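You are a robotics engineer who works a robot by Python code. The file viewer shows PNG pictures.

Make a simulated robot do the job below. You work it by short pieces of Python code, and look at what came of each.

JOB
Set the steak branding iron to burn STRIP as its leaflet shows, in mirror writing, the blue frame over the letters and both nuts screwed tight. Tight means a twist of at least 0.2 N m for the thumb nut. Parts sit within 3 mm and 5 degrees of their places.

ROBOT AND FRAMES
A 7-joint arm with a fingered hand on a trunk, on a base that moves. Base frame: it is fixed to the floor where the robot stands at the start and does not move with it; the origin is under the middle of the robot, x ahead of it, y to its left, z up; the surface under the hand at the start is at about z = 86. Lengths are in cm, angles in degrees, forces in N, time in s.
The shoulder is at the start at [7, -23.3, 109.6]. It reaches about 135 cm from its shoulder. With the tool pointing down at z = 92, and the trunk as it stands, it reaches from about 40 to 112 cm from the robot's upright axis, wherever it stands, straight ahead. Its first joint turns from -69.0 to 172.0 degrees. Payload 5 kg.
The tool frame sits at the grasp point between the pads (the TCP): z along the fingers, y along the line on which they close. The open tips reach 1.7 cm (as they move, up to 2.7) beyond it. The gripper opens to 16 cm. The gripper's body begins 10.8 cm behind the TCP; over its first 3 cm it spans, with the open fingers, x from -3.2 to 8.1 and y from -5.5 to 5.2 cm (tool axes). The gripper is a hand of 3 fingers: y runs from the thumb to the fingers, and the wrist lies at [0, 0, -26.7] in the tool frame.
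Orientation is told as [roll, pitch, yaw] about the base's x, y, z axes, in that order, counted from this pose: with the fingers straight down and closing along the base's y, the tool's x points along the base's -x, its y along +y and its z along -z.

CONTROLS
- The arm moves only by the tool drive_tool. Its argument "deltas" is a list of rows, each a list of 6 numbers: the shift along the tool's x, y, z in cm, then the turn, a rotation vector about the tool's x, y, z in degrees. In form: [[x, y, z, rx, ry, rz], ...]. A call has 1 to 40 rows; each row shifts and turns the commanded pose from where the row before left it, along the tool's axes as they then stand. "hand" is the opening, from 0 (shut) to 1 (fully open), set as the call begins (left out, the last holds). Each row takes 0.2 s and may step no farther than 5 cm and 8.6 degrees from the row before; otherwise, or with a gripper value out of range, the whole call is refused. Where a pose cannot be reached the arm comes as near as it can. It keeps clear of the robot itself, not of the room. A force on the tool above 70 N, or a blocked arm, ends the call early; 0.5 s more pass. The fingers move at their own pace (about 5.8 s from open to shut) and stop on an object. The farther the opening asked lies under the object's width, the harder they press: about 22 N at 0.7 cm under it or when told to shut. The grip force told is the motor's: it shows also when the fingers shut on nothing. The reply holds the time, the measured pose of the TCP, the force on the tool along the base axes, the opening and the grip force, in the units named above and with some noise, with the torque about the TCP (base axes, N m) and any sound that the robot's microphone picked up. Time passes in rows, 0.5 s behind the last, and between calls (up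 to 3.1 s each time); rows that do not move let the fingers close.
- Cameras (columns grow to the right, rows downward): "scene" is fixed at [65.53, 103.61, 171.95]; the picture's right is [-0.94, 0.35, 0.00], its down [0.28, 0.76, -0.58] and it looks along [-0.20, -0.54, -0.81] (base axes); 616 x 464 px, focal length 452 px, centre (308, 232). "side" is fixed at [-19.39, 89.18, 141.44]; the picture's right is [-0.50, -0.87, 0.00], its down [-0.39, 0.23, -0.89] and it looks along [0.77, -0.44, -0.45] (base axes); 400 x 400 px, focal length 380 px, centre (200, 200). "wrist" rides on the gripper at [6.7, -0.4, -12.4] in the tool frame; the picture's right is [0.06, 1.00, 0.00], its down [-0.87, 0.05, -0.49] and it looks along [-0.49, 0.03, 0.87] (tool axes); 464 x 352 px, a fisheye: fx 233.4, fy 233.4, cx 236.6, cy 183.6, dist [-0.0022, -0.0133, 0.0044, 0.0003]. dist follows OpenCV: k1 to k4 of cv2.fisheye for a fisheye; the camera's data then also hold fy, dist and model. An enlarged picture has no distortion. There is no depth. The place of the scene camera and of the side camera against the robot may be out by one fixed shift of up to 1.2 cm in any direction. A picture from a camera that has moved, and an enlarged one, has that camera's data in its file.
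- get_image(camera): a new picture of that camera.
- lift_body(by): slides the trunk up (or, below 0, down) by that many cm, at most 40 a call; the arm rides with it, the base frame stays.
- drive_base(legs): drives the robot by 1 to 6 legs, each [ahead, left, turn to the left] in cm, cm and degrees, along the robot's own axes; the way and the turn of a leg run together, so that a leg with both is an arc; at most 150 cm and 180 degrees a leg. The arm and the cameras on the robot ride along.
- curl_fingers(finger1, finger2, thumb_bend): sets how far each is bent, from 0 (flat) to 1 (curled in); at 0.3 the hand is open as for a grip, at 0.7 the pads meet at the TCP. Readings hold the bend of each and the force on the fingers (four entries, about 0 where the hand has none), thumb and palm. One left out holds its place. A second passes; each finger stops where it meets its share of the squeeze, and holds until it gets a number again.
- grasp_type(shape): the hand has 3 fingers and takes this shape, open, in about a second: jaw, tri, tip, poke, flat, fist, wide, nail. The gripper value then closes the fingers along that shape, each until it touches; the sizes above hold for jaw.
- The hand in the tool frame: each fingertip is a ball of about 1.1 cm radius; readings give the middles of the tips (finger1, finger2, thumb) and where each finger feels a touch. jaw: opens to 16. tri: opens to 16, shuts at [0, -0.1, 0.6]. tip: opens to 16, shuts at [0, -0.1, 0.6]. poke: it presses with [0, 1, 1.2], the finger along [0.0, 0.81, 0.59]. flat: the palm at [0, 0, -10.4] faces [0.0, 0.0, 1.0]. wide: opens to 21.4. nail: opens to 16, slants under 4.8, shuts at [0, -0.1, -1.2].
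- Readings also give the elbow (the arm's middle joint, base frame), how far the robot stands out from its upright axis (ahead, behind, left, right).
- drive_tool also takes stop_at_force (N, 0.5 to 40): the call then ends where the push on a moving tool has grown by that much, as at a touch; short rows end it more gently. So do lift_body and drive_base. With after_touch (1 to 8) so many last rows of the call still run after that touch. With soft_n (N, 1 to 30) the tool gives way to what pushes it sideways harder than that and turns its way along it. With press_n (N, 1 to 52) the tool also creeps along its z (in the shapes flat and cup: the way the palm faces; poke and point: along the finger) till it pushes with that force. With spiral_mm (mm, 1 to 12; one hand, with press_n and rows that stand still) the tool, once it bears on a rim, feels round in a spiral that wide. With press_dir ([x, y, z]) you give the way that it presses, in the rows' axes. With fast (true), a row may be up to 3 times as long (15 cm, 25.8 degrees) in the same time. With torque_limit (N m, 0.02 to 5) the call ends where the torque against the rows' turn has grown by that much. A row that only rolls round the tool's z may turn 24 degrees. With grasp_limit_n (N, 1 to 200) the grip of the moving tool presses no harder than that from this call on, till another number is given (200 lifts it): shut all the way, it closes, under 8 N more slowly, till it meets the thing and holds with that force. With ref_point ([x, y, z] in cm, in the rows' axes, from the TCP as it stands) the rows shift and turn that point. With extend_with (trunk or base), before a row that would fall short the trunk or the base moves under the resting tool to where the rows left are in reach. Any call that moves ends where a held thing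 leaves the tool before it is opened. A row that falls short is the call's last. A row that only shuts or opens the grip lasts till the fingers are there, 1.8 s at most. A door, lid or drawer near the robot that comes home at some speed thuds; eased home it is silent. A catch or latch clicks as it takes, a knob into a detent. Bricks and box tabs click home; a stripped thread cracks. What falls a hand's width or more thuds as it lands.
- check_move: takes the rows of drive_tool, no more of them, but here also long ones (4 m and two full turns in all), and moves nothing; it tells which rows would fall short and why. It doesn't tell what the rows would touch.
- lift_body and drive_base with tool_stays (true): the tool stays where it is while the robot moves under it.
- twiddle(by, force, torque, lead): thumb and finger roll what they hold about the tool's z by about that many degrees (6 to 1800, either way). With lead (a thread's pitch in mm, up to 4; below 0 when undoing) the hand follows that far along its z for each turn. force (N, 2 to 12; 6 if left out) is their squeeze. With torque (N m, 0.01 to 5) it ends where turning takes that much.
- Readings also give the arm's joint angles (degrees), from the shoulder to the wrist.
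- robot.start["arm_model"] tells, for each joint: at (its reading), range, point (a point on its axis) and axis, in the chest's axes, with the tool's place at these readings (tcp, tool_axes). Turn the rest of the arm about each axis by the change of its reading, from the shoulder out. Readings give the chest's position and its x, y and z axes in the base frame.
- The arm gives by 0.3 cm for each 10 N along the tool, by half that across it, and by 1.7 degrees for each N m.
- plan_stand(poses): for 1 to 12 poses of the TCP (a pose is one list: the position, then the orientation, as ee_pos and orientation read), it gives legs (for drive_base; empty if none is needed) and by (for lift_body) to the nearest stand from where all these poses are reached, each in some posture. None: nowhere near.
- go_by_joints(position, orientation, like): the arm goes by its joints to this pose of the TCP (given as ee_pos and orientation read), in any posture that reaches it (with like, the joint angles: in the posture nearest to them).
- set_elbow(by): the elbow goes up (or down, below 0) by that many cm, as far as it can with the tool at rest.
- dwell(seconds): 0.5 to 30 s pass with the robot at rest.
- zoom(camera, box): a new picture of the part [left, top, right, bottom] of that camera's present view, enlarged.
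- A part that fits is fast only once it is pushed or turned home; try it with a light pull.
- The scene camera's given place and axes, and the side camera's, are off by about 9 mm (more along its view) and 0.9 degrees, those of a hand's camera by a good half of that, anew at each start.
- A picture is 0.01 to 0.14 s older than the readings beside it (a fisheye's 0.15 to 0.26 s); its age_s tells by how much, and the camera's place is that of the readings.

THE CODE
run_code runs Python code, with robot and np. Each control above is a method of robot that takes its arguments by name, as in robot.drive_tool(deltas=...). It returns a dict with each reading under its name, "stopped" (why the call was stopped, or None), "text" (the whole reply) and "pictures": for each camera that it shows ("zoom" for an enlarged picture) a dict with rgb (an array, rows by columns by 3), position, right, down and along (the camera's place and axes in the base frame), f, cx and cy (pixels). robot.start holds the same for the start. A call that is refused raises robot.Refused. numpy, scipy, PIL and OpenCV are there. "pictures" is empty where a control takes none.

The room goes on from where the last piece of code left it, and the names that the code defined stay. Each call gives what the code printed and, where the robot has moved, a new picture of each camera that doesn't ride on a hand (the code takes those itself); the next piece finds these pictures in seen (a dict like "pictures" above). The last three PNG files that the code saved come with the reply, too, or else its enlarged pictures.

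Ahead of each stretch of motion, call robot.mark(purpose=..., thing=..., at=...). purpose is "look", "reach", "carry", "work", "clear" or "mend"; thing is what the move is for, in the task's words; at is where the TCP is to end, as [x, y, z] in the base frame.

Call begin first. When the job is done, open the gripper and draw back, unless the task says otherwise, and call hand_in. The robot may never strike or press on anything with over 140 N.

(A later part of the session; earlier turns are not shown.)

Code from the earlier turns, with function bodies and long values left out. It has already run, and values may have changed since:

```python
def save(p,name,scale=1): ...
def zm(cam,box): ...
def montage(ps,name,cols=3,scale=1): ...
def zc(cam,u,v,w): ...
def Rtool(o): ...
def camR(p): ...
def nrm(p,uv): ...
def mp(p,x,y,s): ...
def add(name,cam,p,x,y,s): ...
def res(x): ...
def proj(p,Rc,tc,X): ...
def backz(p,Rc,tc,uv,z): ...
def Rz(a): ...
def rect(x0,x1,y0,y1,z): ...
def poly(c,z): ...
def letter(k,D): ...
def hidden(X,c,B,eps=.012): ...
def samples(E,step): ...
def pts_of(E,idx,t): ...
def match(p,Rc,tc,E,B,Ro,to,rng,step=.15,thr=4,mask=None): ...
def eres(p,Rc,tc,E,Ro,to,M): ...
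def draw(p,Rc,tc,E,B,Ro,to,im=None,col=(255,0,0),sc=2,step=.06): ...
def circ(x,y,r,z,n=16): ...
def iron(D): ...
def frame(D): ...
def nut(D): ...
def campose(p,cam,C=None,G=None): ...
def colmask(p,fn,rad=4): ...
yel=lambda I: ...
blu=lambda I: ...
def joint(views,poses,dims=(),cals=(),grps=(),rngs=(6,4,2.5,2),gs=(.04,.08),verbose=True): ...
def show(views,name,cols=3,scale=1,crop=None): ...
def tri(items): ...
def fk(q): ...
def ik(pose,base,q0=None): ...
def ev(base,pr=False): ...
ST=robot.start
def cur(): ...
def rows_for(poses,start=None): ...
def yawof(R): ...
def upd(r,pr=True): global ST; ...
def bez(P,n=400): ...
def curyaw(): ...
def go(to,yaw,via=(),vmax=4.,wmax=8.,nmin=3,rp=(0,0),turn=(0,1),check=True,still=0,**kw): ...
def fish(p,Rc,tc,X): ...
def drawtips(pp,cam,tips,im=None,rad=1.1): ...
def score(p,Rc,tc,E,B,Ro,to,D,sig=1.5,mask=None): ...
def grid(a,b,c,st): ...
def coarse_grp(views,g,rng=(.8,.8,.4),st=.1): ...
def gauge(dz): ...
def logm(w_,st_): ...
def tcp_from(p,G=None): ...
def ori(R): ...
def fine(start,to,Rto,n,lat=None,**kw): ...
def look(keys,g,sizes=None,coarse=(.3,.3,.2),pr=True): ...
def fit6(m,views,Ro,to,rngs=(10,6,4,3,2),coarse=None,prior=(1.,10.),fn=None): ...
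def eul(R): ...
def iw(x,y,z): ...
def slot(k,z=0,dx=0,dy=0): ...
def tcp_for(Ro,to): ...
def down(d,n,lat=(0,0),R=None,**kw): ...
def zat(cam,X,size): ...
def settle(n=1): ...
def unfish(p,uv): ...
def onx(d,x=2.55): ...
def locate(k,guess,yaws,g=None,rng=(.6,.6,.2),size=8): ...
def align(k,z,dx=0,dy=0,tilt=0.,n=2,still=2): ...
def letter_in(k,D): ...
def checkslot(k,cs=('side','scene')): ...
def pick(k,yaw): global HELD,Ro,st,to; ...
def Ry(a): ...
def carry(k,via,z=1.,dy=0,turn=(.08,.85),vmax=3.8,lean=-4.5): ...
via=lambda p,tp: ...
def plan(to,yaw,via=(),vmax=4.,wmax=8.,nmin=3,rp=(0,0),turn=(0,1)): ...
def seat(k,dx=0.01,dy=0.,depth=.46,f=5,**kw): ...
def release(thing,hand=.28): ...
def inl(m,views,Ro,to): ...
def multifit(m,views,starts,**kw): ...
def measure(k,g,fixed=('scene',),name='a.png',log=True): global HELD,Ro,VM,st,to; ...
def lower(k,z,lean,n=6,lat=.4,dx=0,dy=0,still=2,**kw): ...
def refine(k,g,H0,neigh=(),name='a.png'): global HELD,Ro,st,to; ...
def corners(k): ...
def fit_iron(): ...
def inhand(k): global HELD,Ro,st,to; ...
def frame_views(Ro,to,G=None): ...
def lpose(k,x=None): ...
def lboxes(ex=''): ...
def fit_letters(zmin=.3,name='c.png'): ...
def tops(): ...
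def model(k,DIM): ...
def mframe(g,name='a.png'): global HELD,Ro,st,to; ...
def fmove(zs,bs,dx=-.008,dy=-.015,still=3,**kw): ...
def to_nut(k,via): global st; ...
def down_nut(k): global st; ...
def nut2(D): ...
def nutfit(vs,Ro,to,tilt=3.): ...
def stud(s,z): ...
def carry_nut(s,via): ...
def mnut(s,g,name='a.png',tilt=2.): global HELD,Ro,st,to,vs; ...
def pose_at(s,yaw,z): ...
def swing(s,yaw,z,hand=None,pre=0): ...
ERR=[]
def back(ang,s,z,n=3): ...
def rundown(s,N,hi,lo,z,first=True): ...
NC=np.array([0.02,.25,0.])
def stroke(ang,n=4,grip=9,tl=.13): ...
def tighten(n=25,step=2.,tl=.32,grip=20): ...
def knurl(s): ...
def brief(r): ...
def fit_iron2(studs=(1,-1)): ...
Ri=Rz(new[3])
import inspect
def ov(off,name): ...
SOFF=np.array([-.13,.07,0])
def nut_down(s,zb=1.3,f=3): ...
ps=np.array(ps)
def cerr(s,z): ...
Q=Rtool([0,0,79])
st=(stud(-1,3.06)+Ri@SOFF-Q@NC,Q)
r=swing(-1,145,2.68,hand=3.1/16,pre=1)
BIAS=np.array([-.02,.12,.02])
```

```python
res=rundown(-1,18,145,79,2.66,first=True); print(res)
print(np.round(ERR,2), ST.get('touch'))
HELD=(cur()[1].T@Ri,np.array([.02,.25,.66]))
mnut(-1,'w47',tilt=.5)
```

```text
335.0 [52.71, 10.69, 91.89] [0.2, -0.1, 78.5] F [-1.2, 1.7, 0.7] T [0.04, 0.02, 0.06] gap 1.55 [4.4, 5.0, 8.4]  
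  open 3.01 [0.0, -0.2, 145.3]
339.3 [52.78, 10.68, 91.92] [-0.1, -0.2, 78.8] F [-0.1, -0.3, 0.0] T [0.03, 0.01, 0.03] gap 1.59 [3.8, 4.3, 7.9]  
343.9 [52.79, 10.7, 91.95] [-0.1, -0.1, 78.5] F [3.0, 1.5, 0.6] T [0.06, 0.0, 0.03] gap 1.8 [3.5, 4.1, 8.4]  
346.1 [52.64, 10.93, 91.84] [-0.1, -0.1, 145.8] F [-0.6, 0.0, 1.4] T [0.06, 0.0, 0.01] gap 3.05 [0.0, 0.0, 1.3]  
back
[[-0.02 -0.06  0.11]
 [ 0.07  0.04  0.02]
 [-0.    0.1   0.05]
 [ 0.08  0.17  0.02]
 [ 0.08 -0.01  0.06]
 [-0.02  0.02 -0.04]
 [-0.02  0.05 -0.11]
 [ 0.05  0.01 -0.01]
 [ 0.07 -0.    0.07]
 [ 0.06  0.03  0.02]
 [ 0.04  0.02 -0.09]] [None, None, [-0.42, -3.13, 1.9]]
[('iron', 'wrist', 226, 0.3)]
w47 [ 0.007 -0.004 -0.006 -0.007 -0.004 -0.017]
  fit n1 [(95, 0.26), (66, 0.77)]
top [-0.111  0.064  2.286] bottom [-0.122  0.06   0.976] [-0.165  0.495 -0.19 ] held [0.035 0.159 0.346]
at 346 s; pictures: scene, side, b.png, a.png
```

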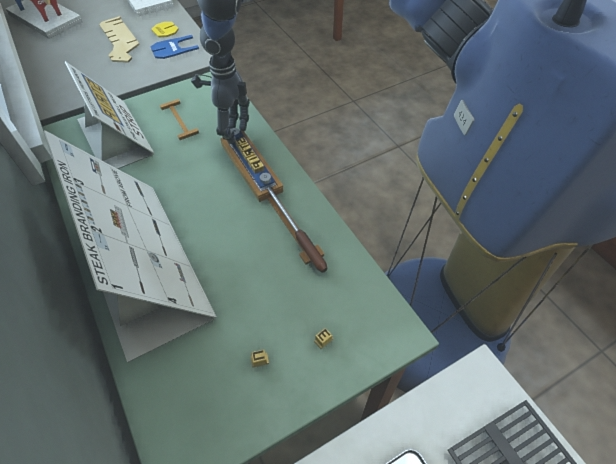

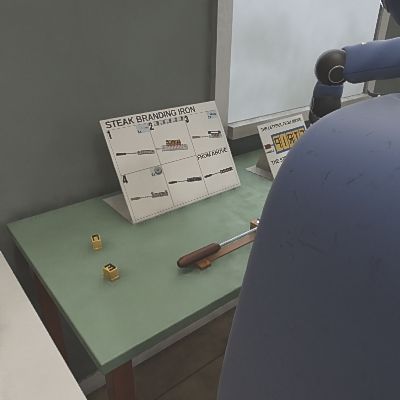

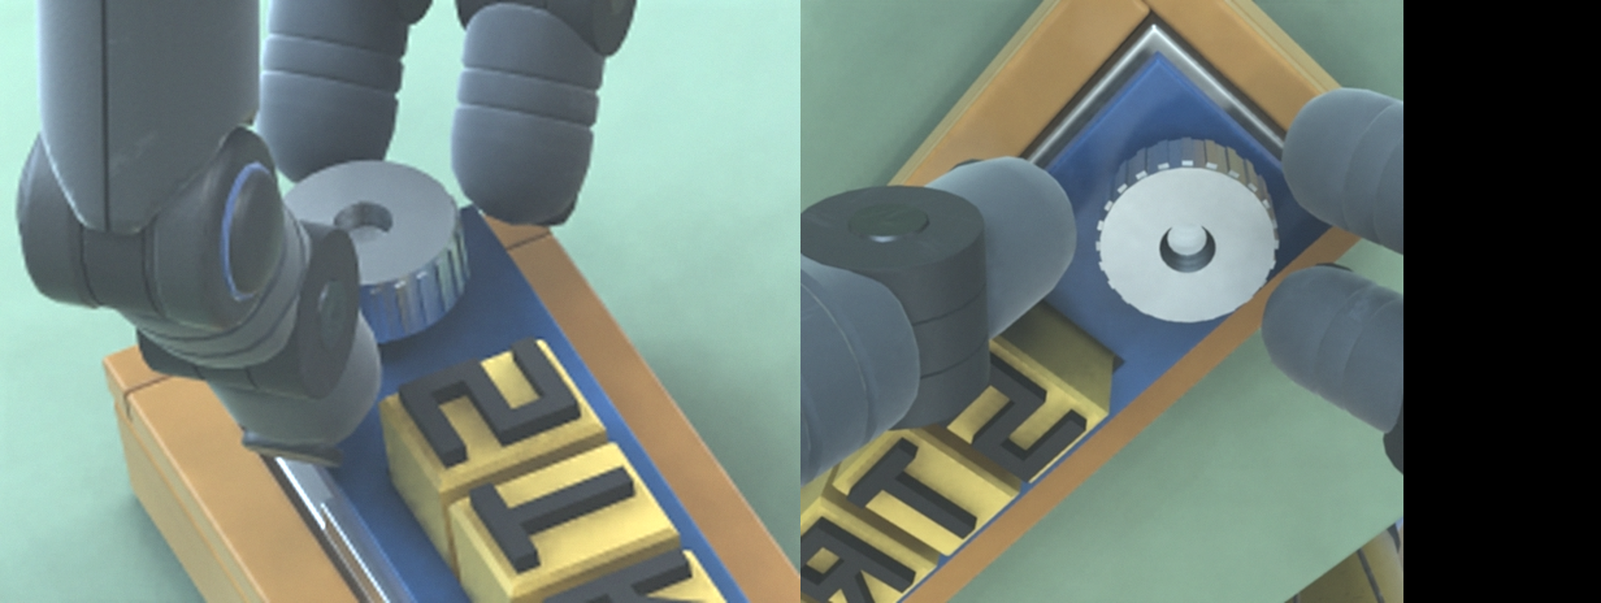

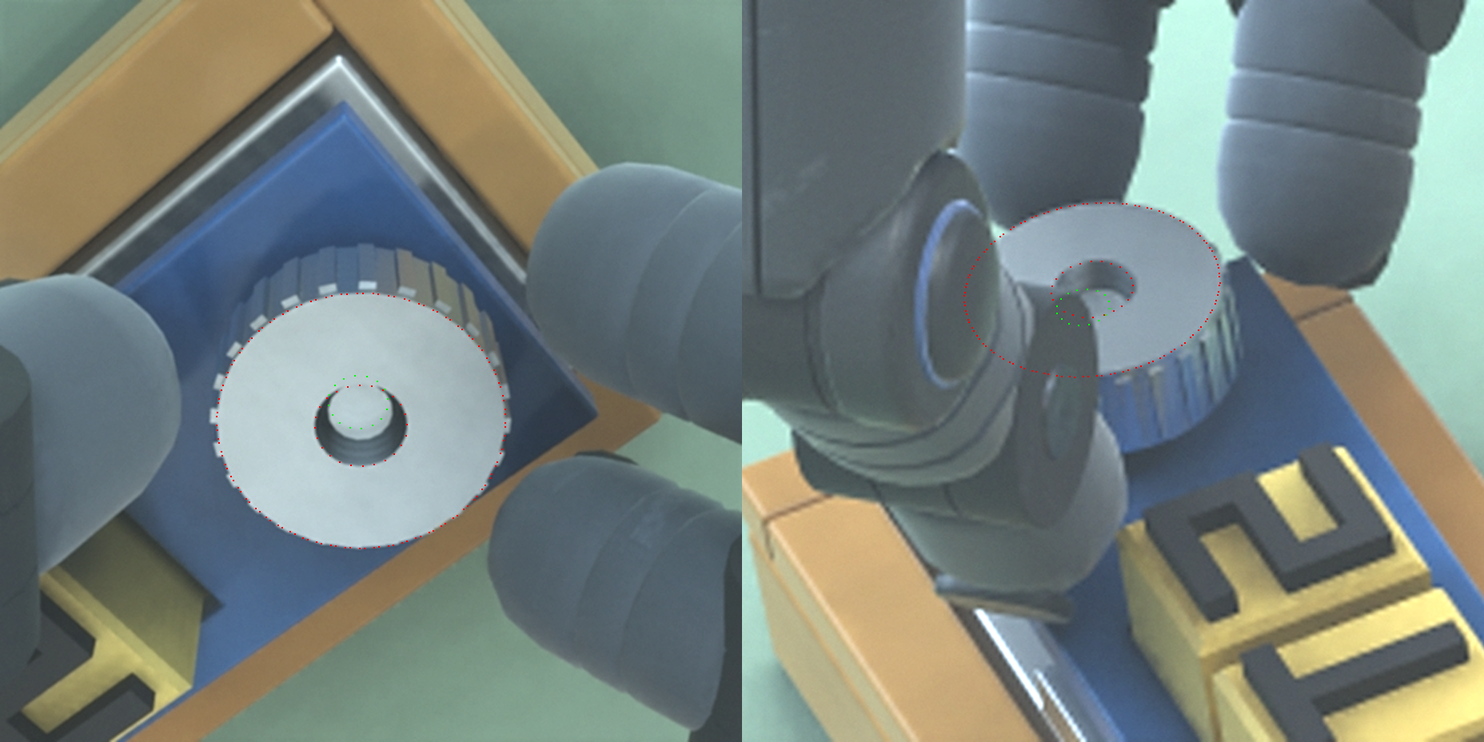

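```python
a=curyaw()-79
r=upd(robot.drive_tool(deltas=[[0,-.06,-.11,0,0,0]]+[[0,0,0,0,0,a/4]]*4,hand=0,grasp_limit_n=9,ref_point=NC.tolist(),torque_limit=.13),False); brief(r)
ERR.clear()
if not r['stopped']:
    res=rundown(-1,14,145,79,2.73,first=True); print(res)
print(np.round(ERR,2), ST.get('touch'))
HELD=(cur()[1].T@Ri,np.array([.02,.25,.72]))
mnut(-1,'w48',tilt=.5)
```

```text
347.5 [52.95, 10.78, 91.97] [-0.2, 0.0, 78.4] F [2.9, 0.1, 0.4] T [-0.03, 0.02, 0.04] gap 1.81 [3.7, 1.5, 8.1]  
352.0 [52.82, 10.62, 91.96] [0.0, -0.2, 78.4] F [-1.6, -2.4, -0.6] T [-0.01, 0.0, 0.03] gap 1.77 [5.8, 3.9, 6.6]  
  open 3.09 [0.4, 0.0, 145.5]
356.5 [52.73, 10.84, 92.01] [0.0, -0.1, 78.7] F [-1.9, 0.3, 0.0] T [0.04, 0.07, 0.03] gap 1.58 [5.8, 4.1, 7.1]  
360.9 [52.87, 10.71, 92.03] [0.3, 0.2, 78.5] F [0.2, 1.1, -0.5] T [-0.05, 0.02, 0.04] gap 1.61 [4.8, 4.1, 7.8]  
365.3 [52.75, 10.67, 91.99] [0.1, 0.0, 78.7] F [-1.0, -1.9, 0.1] T [-0.03, 0.03, 0.05] gap 1.51 [5.6, 3.5, 8.1]  
369.7 [52.71, 10.78, 92.15] [-0.1, -0.1, 78.3] F [1.4, 2.6, 0.2] T [0.01, 0.04, 0.04] gap 1.71 [3.8, 4.3, 7.6]  
374.1 [52.75, 10.66, 92.18] [0.0, -0.2, 78.9] F [-0.6, 0.9, -0.6] T [0.02, 0.02, 0.0] gap 1.6 [5.1, 4.8, 7.6]  
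378.6 [52.74, 10.74, 92.11] [0.1, -0.1, 78.6] F [2.0, -0.6, -0.7] T [-0.04, -0.02, 0.01] gap 1.41 [5.6, 4.0, 10.0]  
383.0 [52.78, 10.74, 91.96] [0.1, -0.3, 78.4] F [0.0, 1.1, 0.4] T [-0.01, 0.03, 0.03] gap 1.39 [5.0, 4.4, 8.8]  
387.4 [52.6, 10.8, 92.11] [0.1, -0.1, 78.6] F [-0.5, -0.6, -0.8] T [0.0, -0.02, 0.04] gap 1.57 [4.6, 4.2, 8.9]  
391.8 [52.78, 10.8, 92.07] [-0.1, -0.3, 79.1] F [1.2, -1.4, 0.8] T [0.0, 0.0, 0.1] gap 1.7 [6.8, 3.8, 7.4]  
396.6 [52.86, 10.67, 92.05] [-0.1, -0.2, 79.3] F [2.3, -0.4, -0.2] T [0.0, -0.03, 0.16] gap 1.58 [6.5, 4.2, 10.0] stopped in row 5: the torque grew by the amount asked; the commanded pose is now the measured one {'stopped in row 5': 'the torque grew by the amount asked; the commanded pose is now the measured one'}
stop
[[ 0.22  0.11 -0.03]
 [ 0.02  0.04  0.02]
 [ 0.09 -0.05 -0.04]
 [ 0.03  0.02  0.04]
 [ 0.    0.17  0.01]
 [ 0.08  0.08 -0.  ]
 [ 0.14  0.04  0.03]
 [ 0.02 -0.02  0.04]
 [ 0.02  0.   -0.01]
 [-0.    0.08  0.01]
 [-0.02  0.11  0.15]
 [-0.04  0.01  0.02]
 [ 0.02 -0.01  0.18]
 [ 0.04  0.06  0.01]
 [ 0.01  0.07  0.11]
 [-0.02  0.05 -0.02]
 [ 0.05  0.07 -0.04]
 [-0.07  0.01  0.05]
 [-0.13  0.13  0.11]
 [-0.    0.14  0.07]
 [ 0.05  0.13  0.07]
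 [-0.03  0.03  0.07]] [[0.98, 1.07, 0.82], [-0.98, 1.18, 0.76], [0.09, -1.03, 0.69]]
[('iron', 'wrist', 487, 0.23)]
w48 [-0.022  0.064  0.037  0.045  0.013 -0.   ]
  fit n1 [(71, 0.22), (69, 0.21)]
top [-0.14   0.056  2.034] bottom [-0.132  0.058  0.724] [ 0.099 -0.328 -0.18 ] held [0.004 0.314 0.787]
at 397 s; pictures: scene, side, b.png, a.png
```

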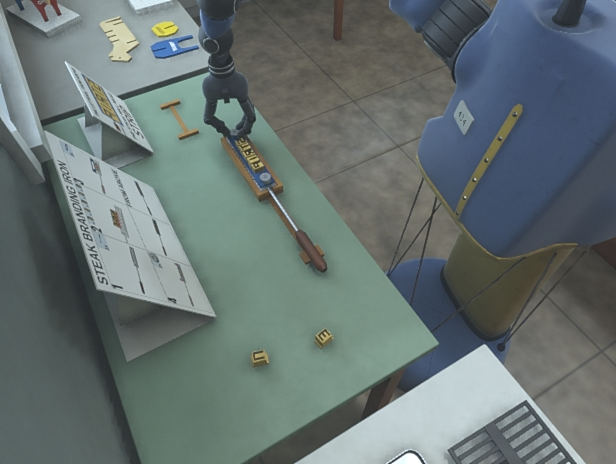

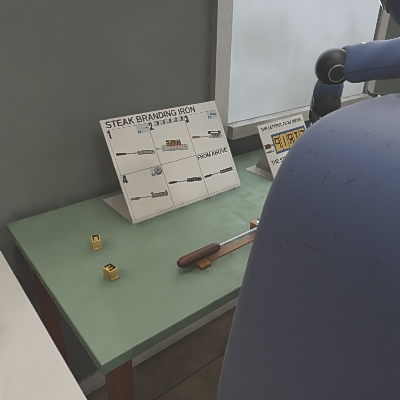

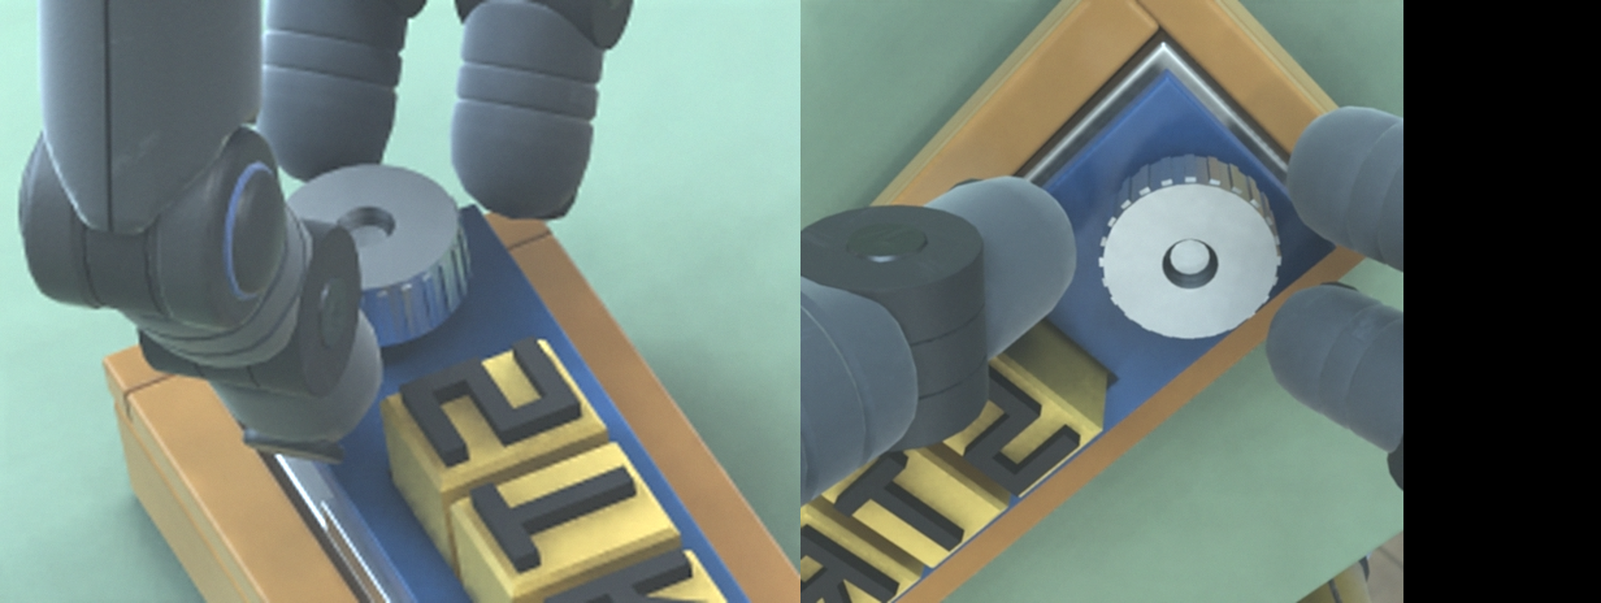

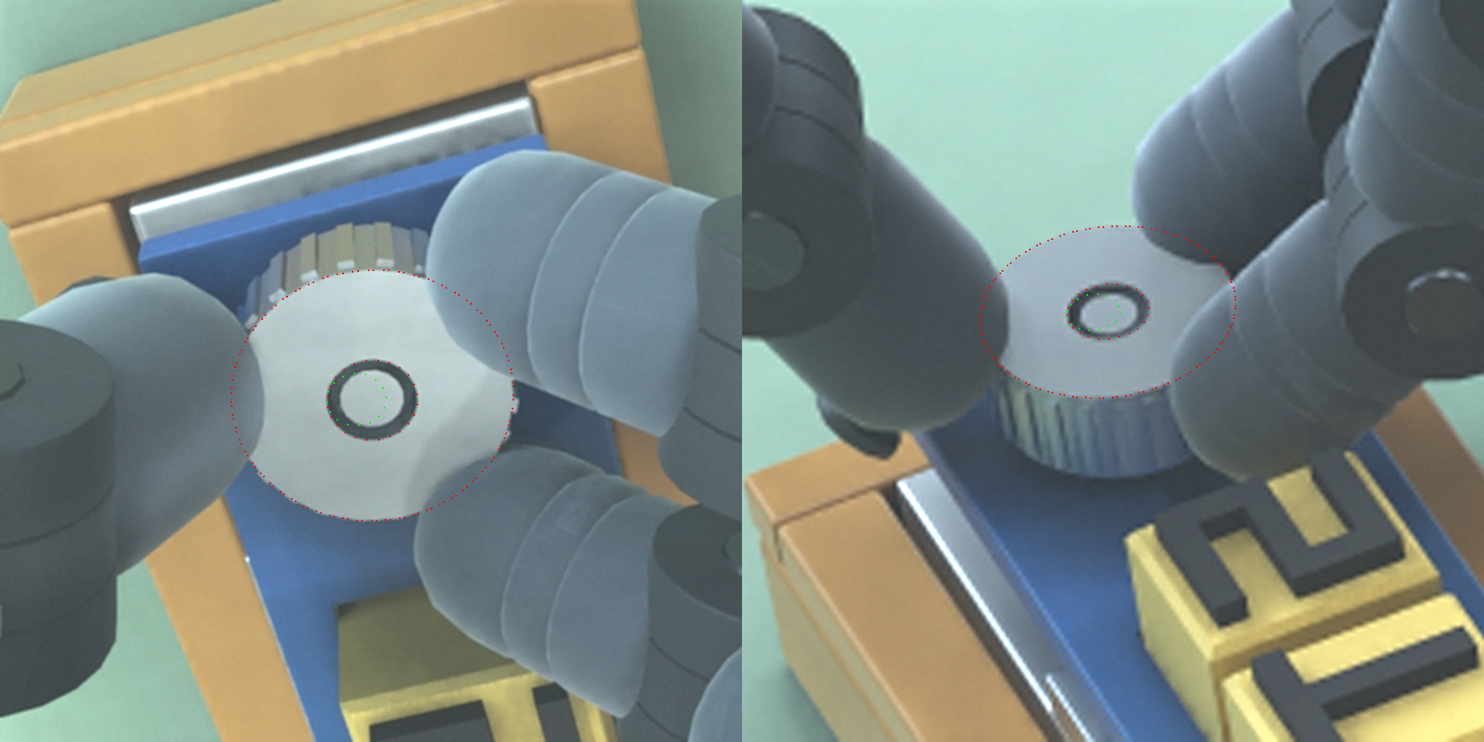

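```python
knurl(-1)
r=swing(-1,138,2.70,hand=3.1/16,pre=1); brief(r); print(r.get('touch'))
r=upd(robot.drive_tool(deltas=[[0]*6]*3,hand=0,grasp_limit_n=200),False); brief(r); print(r.get('touch'))
knurl(-1)
r=upd(robot.drive_tool(deltas=[[0,0,0,0,0,5]]*11,ref_point=NC.tolist(),torque_limit=.3),False); brief(r); print(r.get('touch'),r.get('sound'))
knurl(-1)
HELD=(cur()[1].T@Ri,np.array([.02,.25,.70]))
mnut(-1,'w49',tilt=.5)
```

```text
knurl phase 2.8 strength 8.7 hand yaw 79.1
{'clock': 399.6, 'ee_pos': [52.56, 10.99, 91.98], 'orientation': [0.1, -0.1, 138.2], 'wrist_force': [0.7, 0.4, 0.3], 'finger_gap': 3.07, 'grip_force': 0.0, 'stopped': None}
399.6 [52.56, 10.99, 91.98] [0.1, -0.1, 138.2] F [0.7, 0.4, 0.3] T [0.0, -0.02, 0.02] gap 3.07 [0.0, 0.0, 0.0]  
None
401.1 [52.6, 11.04, 91.95] [0.2, -0.1, 138.0] F [1.8, 1.4, -0.1] T [0.02, -0.01, -0.02] gap 1.48 [8.7, 10.2, 20.4]  
[[0.91, 1.39, 0.58], [-0.9, 1.15, 0.61], [-0.06, -1.03, 0.57]]
  knurl phase 3.8 strength 23.7 hand yaw 138.0
405.2 [52.72, 10.76, 92.02] [-0.4, -0.1, 83.4] F [2.0, -2.5, 0.0] T [0.01, -0.09, 0.25] gap 1.45 [14.7, 10.5, 23.0]  
[[0.99, 1.05, 0.64], [-1.05, 1.13, 0.56], [0.14, -1.05, 0.59]] None
  knurl phase 13.1 strength 12.4 hand yaw 83.5
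[('iron', 'wrist', 274, 0.49)]
w49 [-0.063 -0.161 -0.016 -0.006  0.003  0.027]
  fit n1 [(60, 0.85), (67, 0.49)]
top [-0.237 -0.162  1.815] bottom [-0.224 -0.166  0.505] [-0.168 -0.555  0.132] held [-0.003  0.277  0.813]
at 405 s; pictures: scene, side, a.png
```

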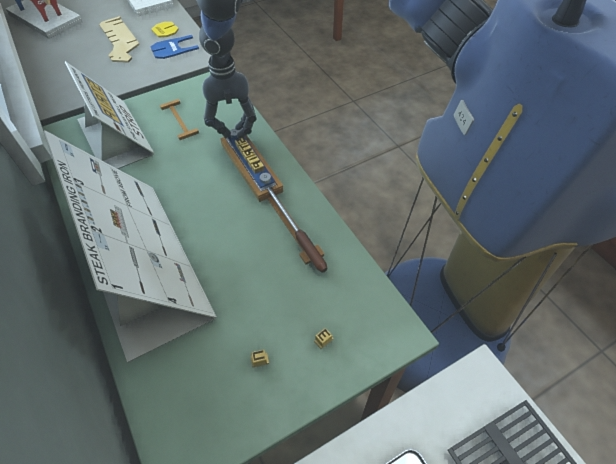

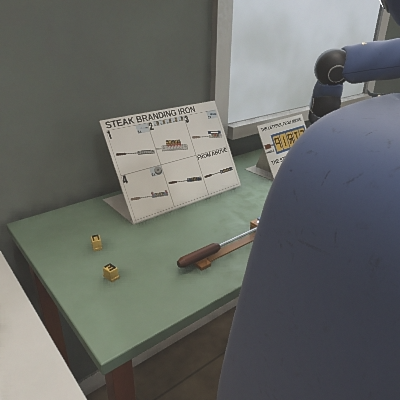

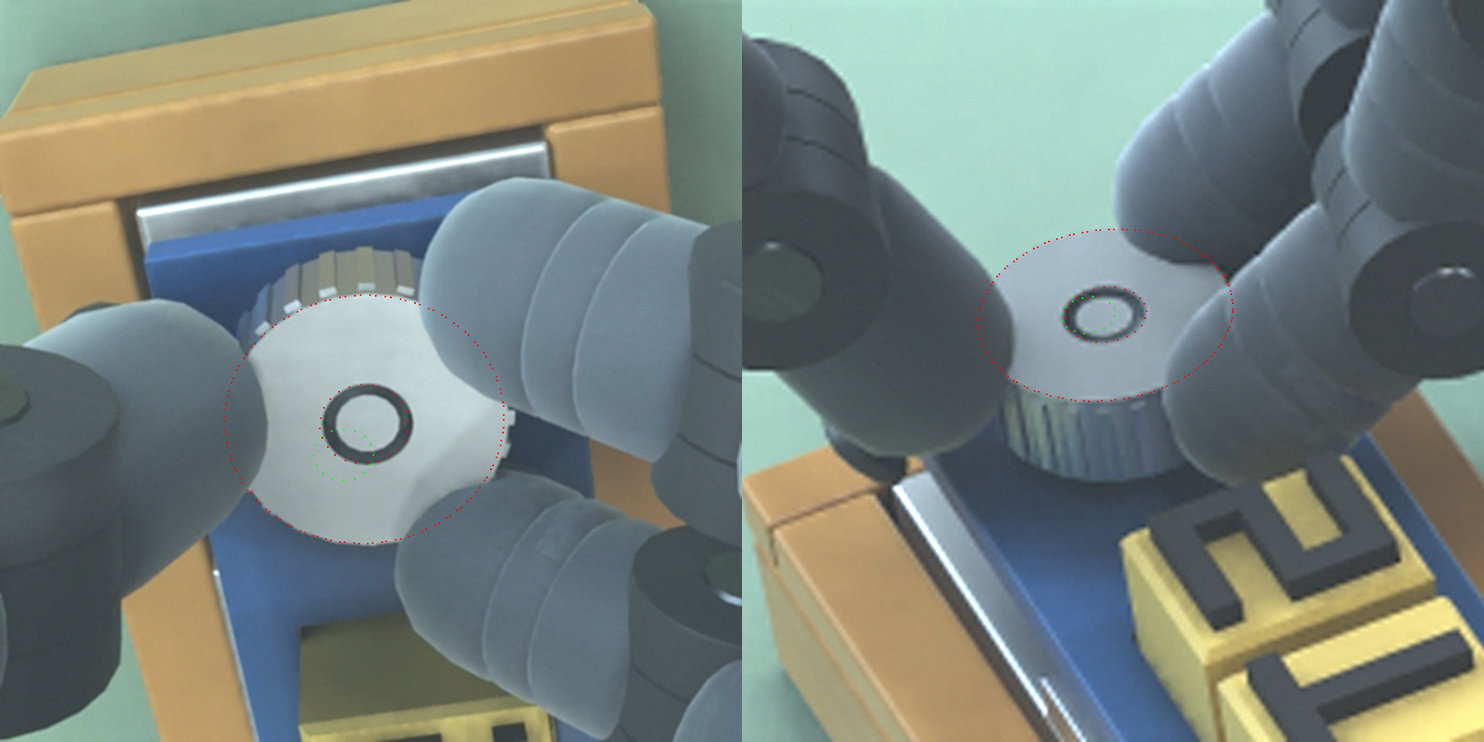

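```python
R=cur()[1]; st=(stud(-1,2.72)+Ri@SOFF-R@[0,.27,0],R)
r=swing(-1,136,2.70,hand=3.1/16,pre=1); brief(r); print(r.get('touch'))
r=upd(robot.drive_tool(deltas=[[0]*6]*3,hand=0,grasp_limit_n=200),False); brief(r); print(r.get('touch'))
knurl(-1)
r=upd(robot.drive_tool(deltas=[[0,0,0,0,0,4]]*10,ref_point=NC.tolist(),torque_limit=.33),False); brief(r); print(r.get('touch'),r.get('sound'))
knurl(-1)
HELD=(cur()[1].T@Ri,np.array([.02,.25,.70]))
mnut(-1,'w50',tilt=.5)
```

```text
{'clock': 408.0, 'ee_pos': [52.73, 10.98, 91.91], 'orientation': [0.3, -0.3, 135.7], 'wrist_force': [0.3, 0.5, -0.4], 'finger_gap': 3.02, 'grip_force': 0.1, 'stopped': None}
408.0 [52.73, 10.98, 91.91] [0.3, -0.3, 135.7] F [0.3, 0.5, -0.4] T [0.0, 0.02, -0.02] gap 3.02 [0.0, 0.1, 0.0]  
None
409.9 [52.77, 10.95, 91.88] [0.3, -0.3, 135.6] F [2.5, -2.6, 0.0] T [-0.01, -0.02, -0.07] gap 1.88 [10.3, 7.3, 17.1]  
[[0.99, 1.14, 0.65], [-0.91, 1.05, 0.46], [-0.22, -1.15, 0.42]]
  knurl phase 14.9 strength 24.8 hand yaw 135.5
413.1 [52.73, 10.81, 91.88] [0.4, -0.2, 96.3] F [1.8, -3.5, -0.5] T [-0.01, -0.03, 0.34] gap 1.86 [19.6, 8.1, 20.5]  
[[1.01, 1.12, 0.54], [-0.94, 1.2, 0.53], [0.04, -1.07, 0.52]] None
  knurl phase 10.6 strength 16.8 hand yaw 96.2
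[('iron', 'wrist', 220, 0.59)]
w50 [-0.279 -0.194 -0.05  -0.01   0.024  0.024]
  fit n1 [(68, 0.33), (26, 0.71)]
top [-0.425 -0.307  2.123] bottom [-0.417 -0.336  0.814] [-1.271 -0.323 -0.051] held [0.083 0.271 0.413]
at 413 s; pictures: scene, side, a.png
```

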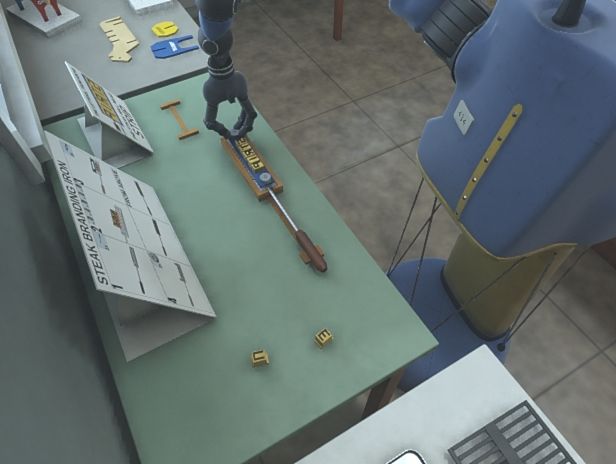

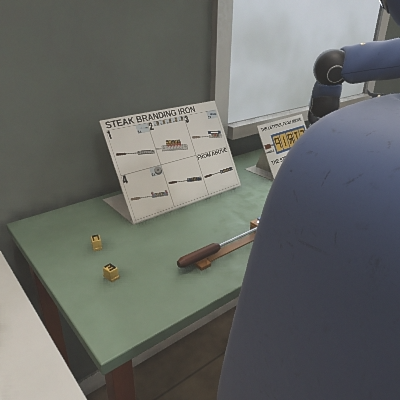

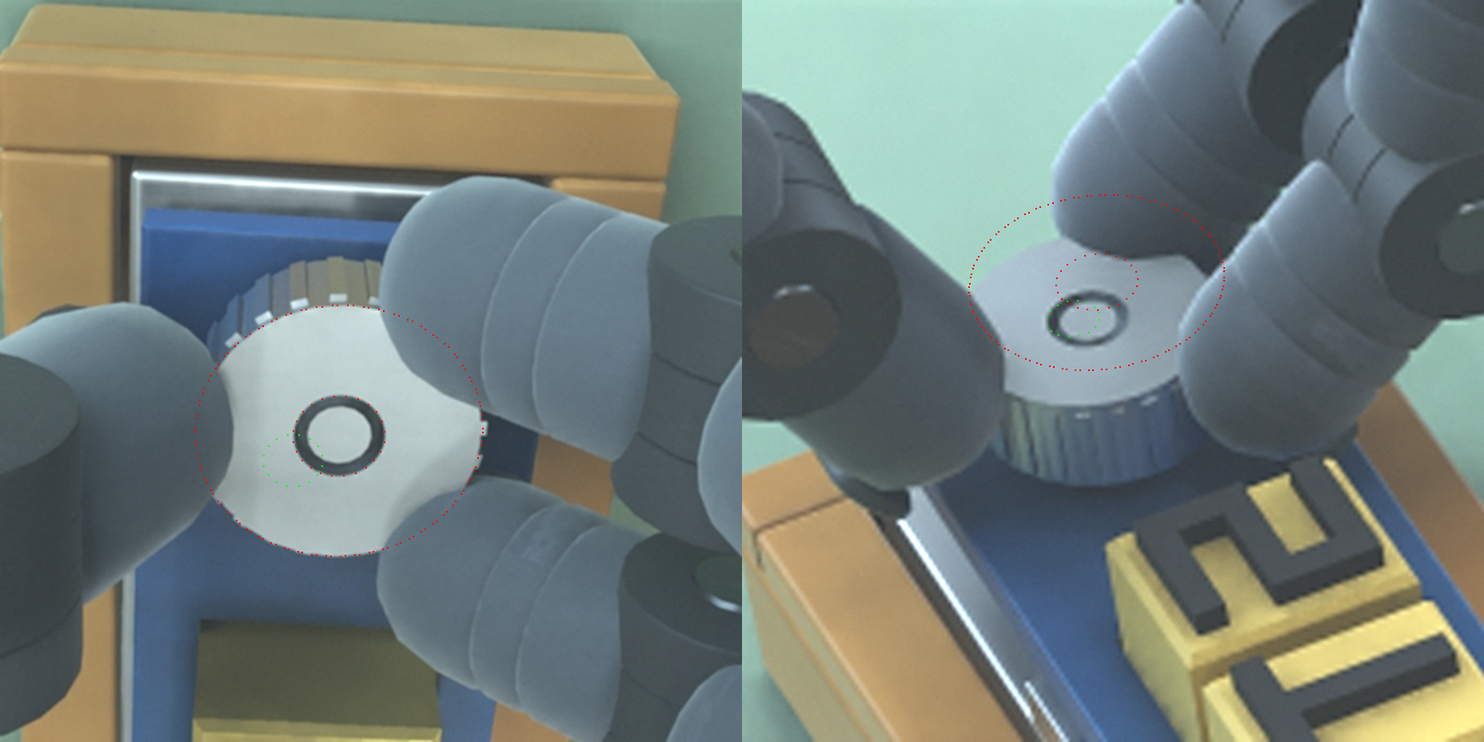

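```python
end=np.array([47.,25.,109.])
robot.mark(purpose='clear',thing='thumb nut',at=end.tolist())
r=upd(robot.drive_tool(deltas=[[0]*6],hand=3.6/16),False); brief(r); print(r.get('touch'))
knurl(-1)
assert r['finger_gap']>2.8 and max(r['finger forces'])<2
p=cur()[0]
r=go(end,curyaw(),via=[p+[0,0,6],p+[0,0,13],end-[0,0,1]],still=3); brief(r)
qs=[zat('scene',iw(0,0,1),26),zat('wrist',iw(0,0,1),30)]
montage(qs,'a.png',2,1.6)
```

```text
415.4 [52.73, 10.8, 91.86] [0.4, -0.3, 96.7] F [0.2, 0.4, 0.7] T [0.0, 0.02, -0.03] gap 3.64 [0.1, 0.1, 0.0]  
None
  knurl phase 12.8 strength 18.1 hand yaw 96.8
{'clock': 418.2, 'ee_pos': [47.26, 25.18, 108.99], 'orientation': [0.2, 0.2, 95.4], 'wrist_force': [0.4, -0.6, 0.0], 'finger_gap': 3.65, 'grip_force': 0.1, 'stopped': None}
418.2 [47.26, 25.18, 108.99] [0.2, 0.2, 95.4] F [0.4, -0.6, 0.0] T [0.01, -0.01, -0.01] gap 3.65 [0.0, 0.0, 0.1]
at 418 s; pictures: scene, side, a.png
```

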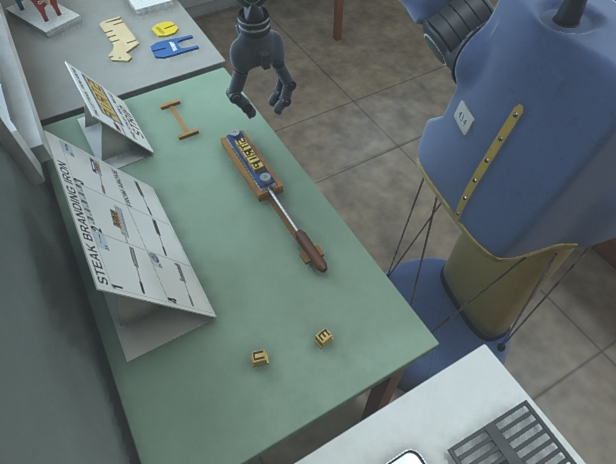

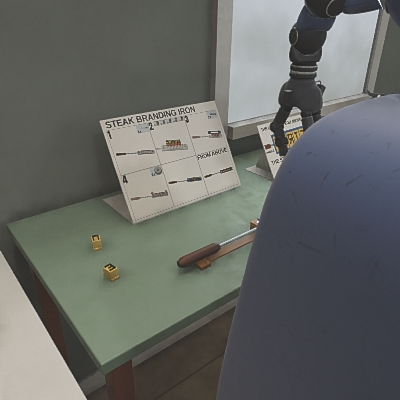

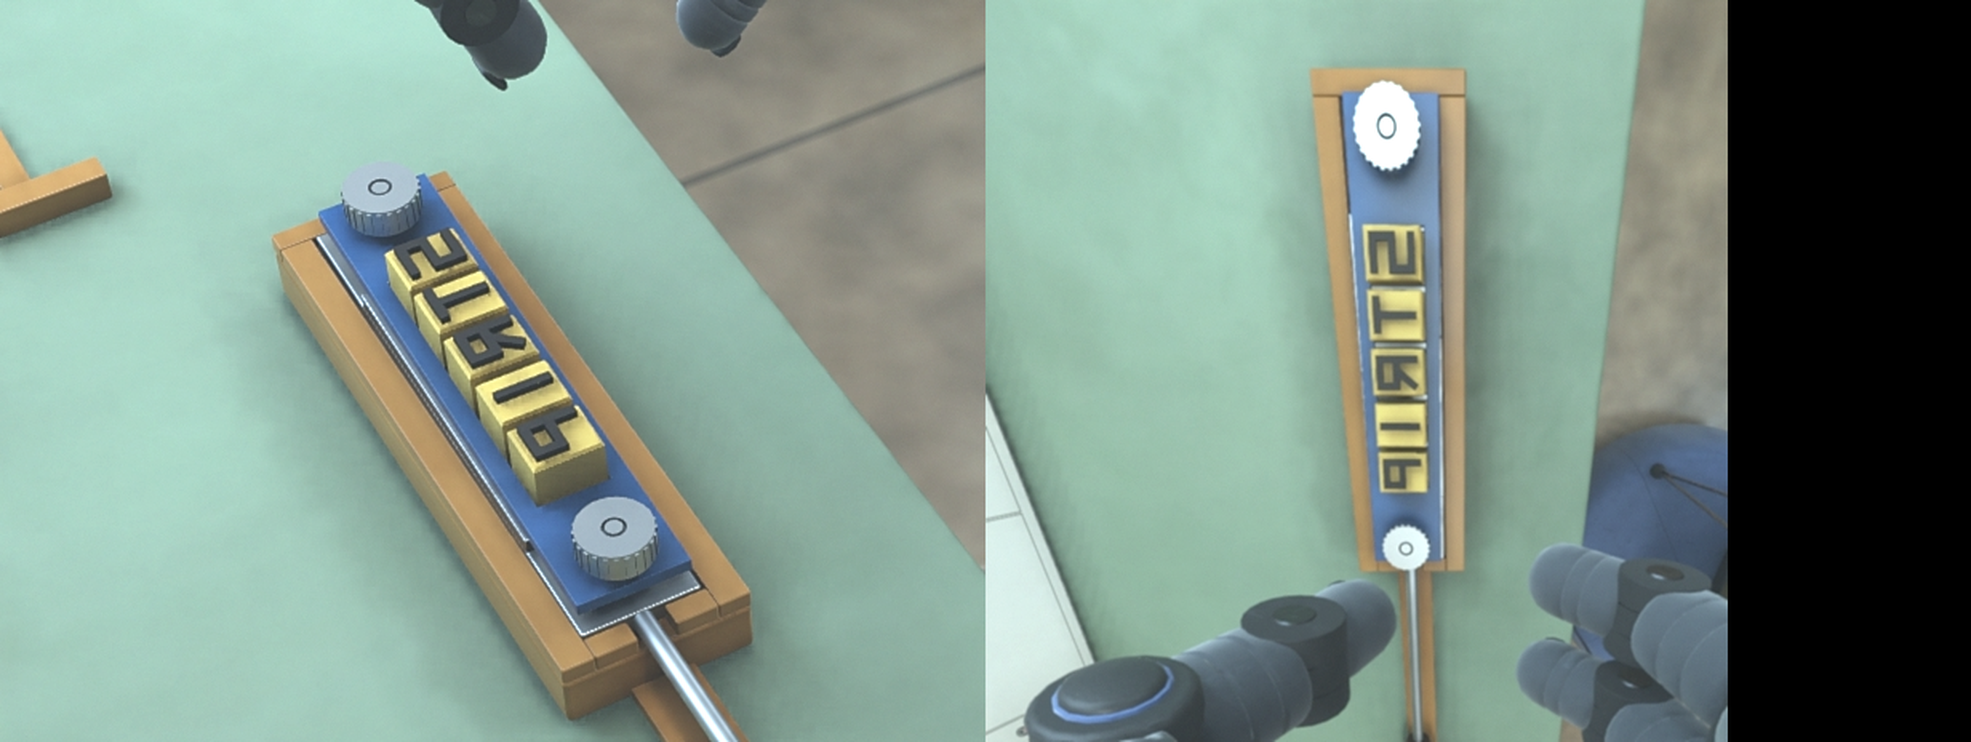

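```python
z1=robot.zoom(camera='scene',box=[55,55,165,170])['pictures']['zoom']
z2=robot.zoom(camera='side',box=[95,95,245,230])['pictures']['zoom']
montage([z1,z2],'b.png',2,1.6)
montage([zat('scene',stud(-1,1.3),5),zat('scene',stud(1,1.3),5)],'a.png',2,1.4)
```

```text
at 418 s; pictures: b.png, a.png
```

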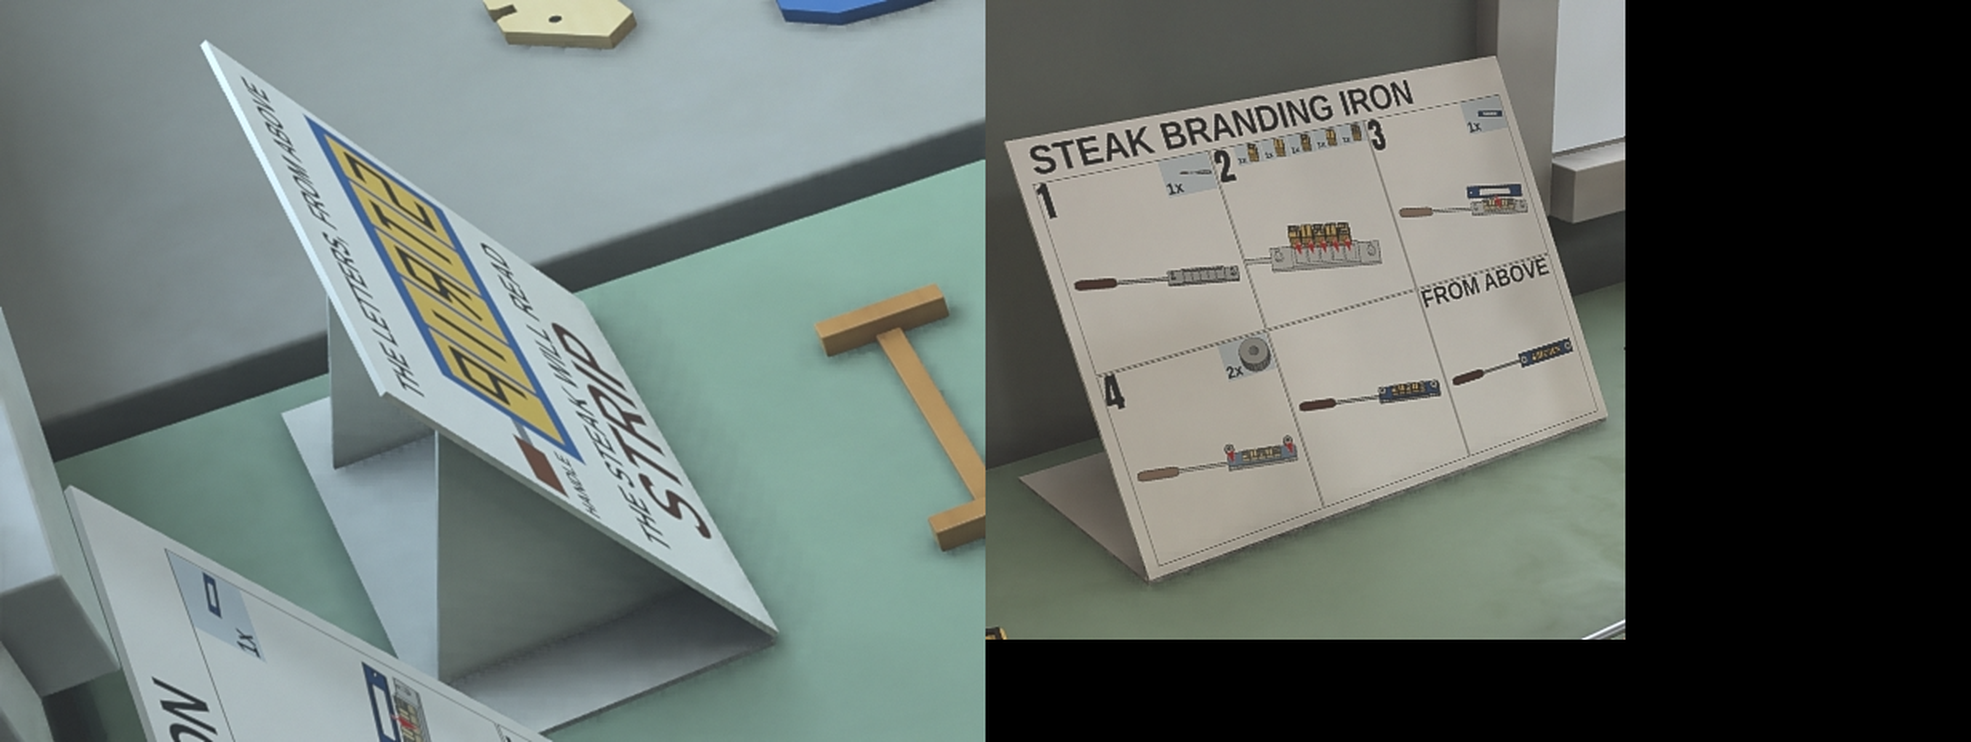

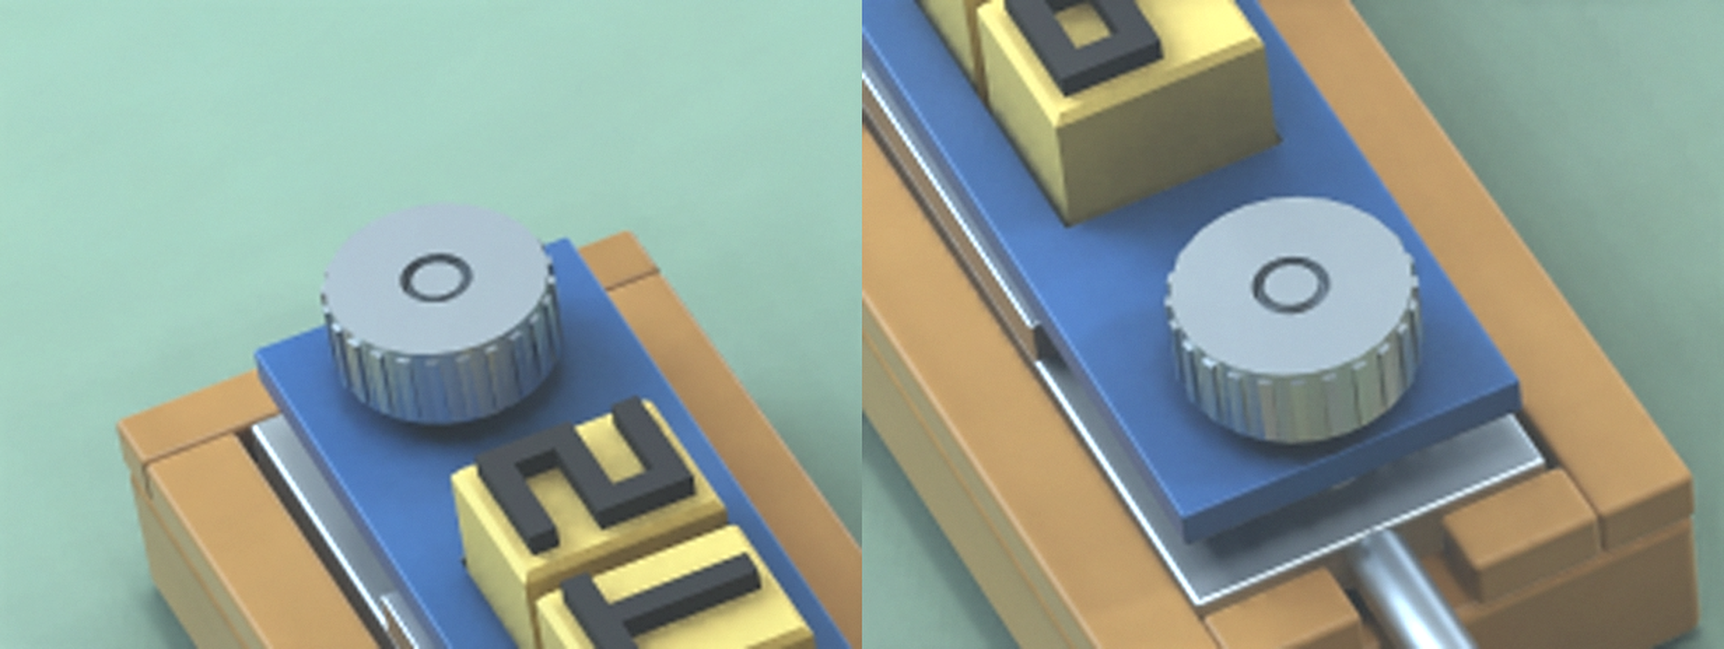

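Request:
hand_in()

```text
Handed in.
```

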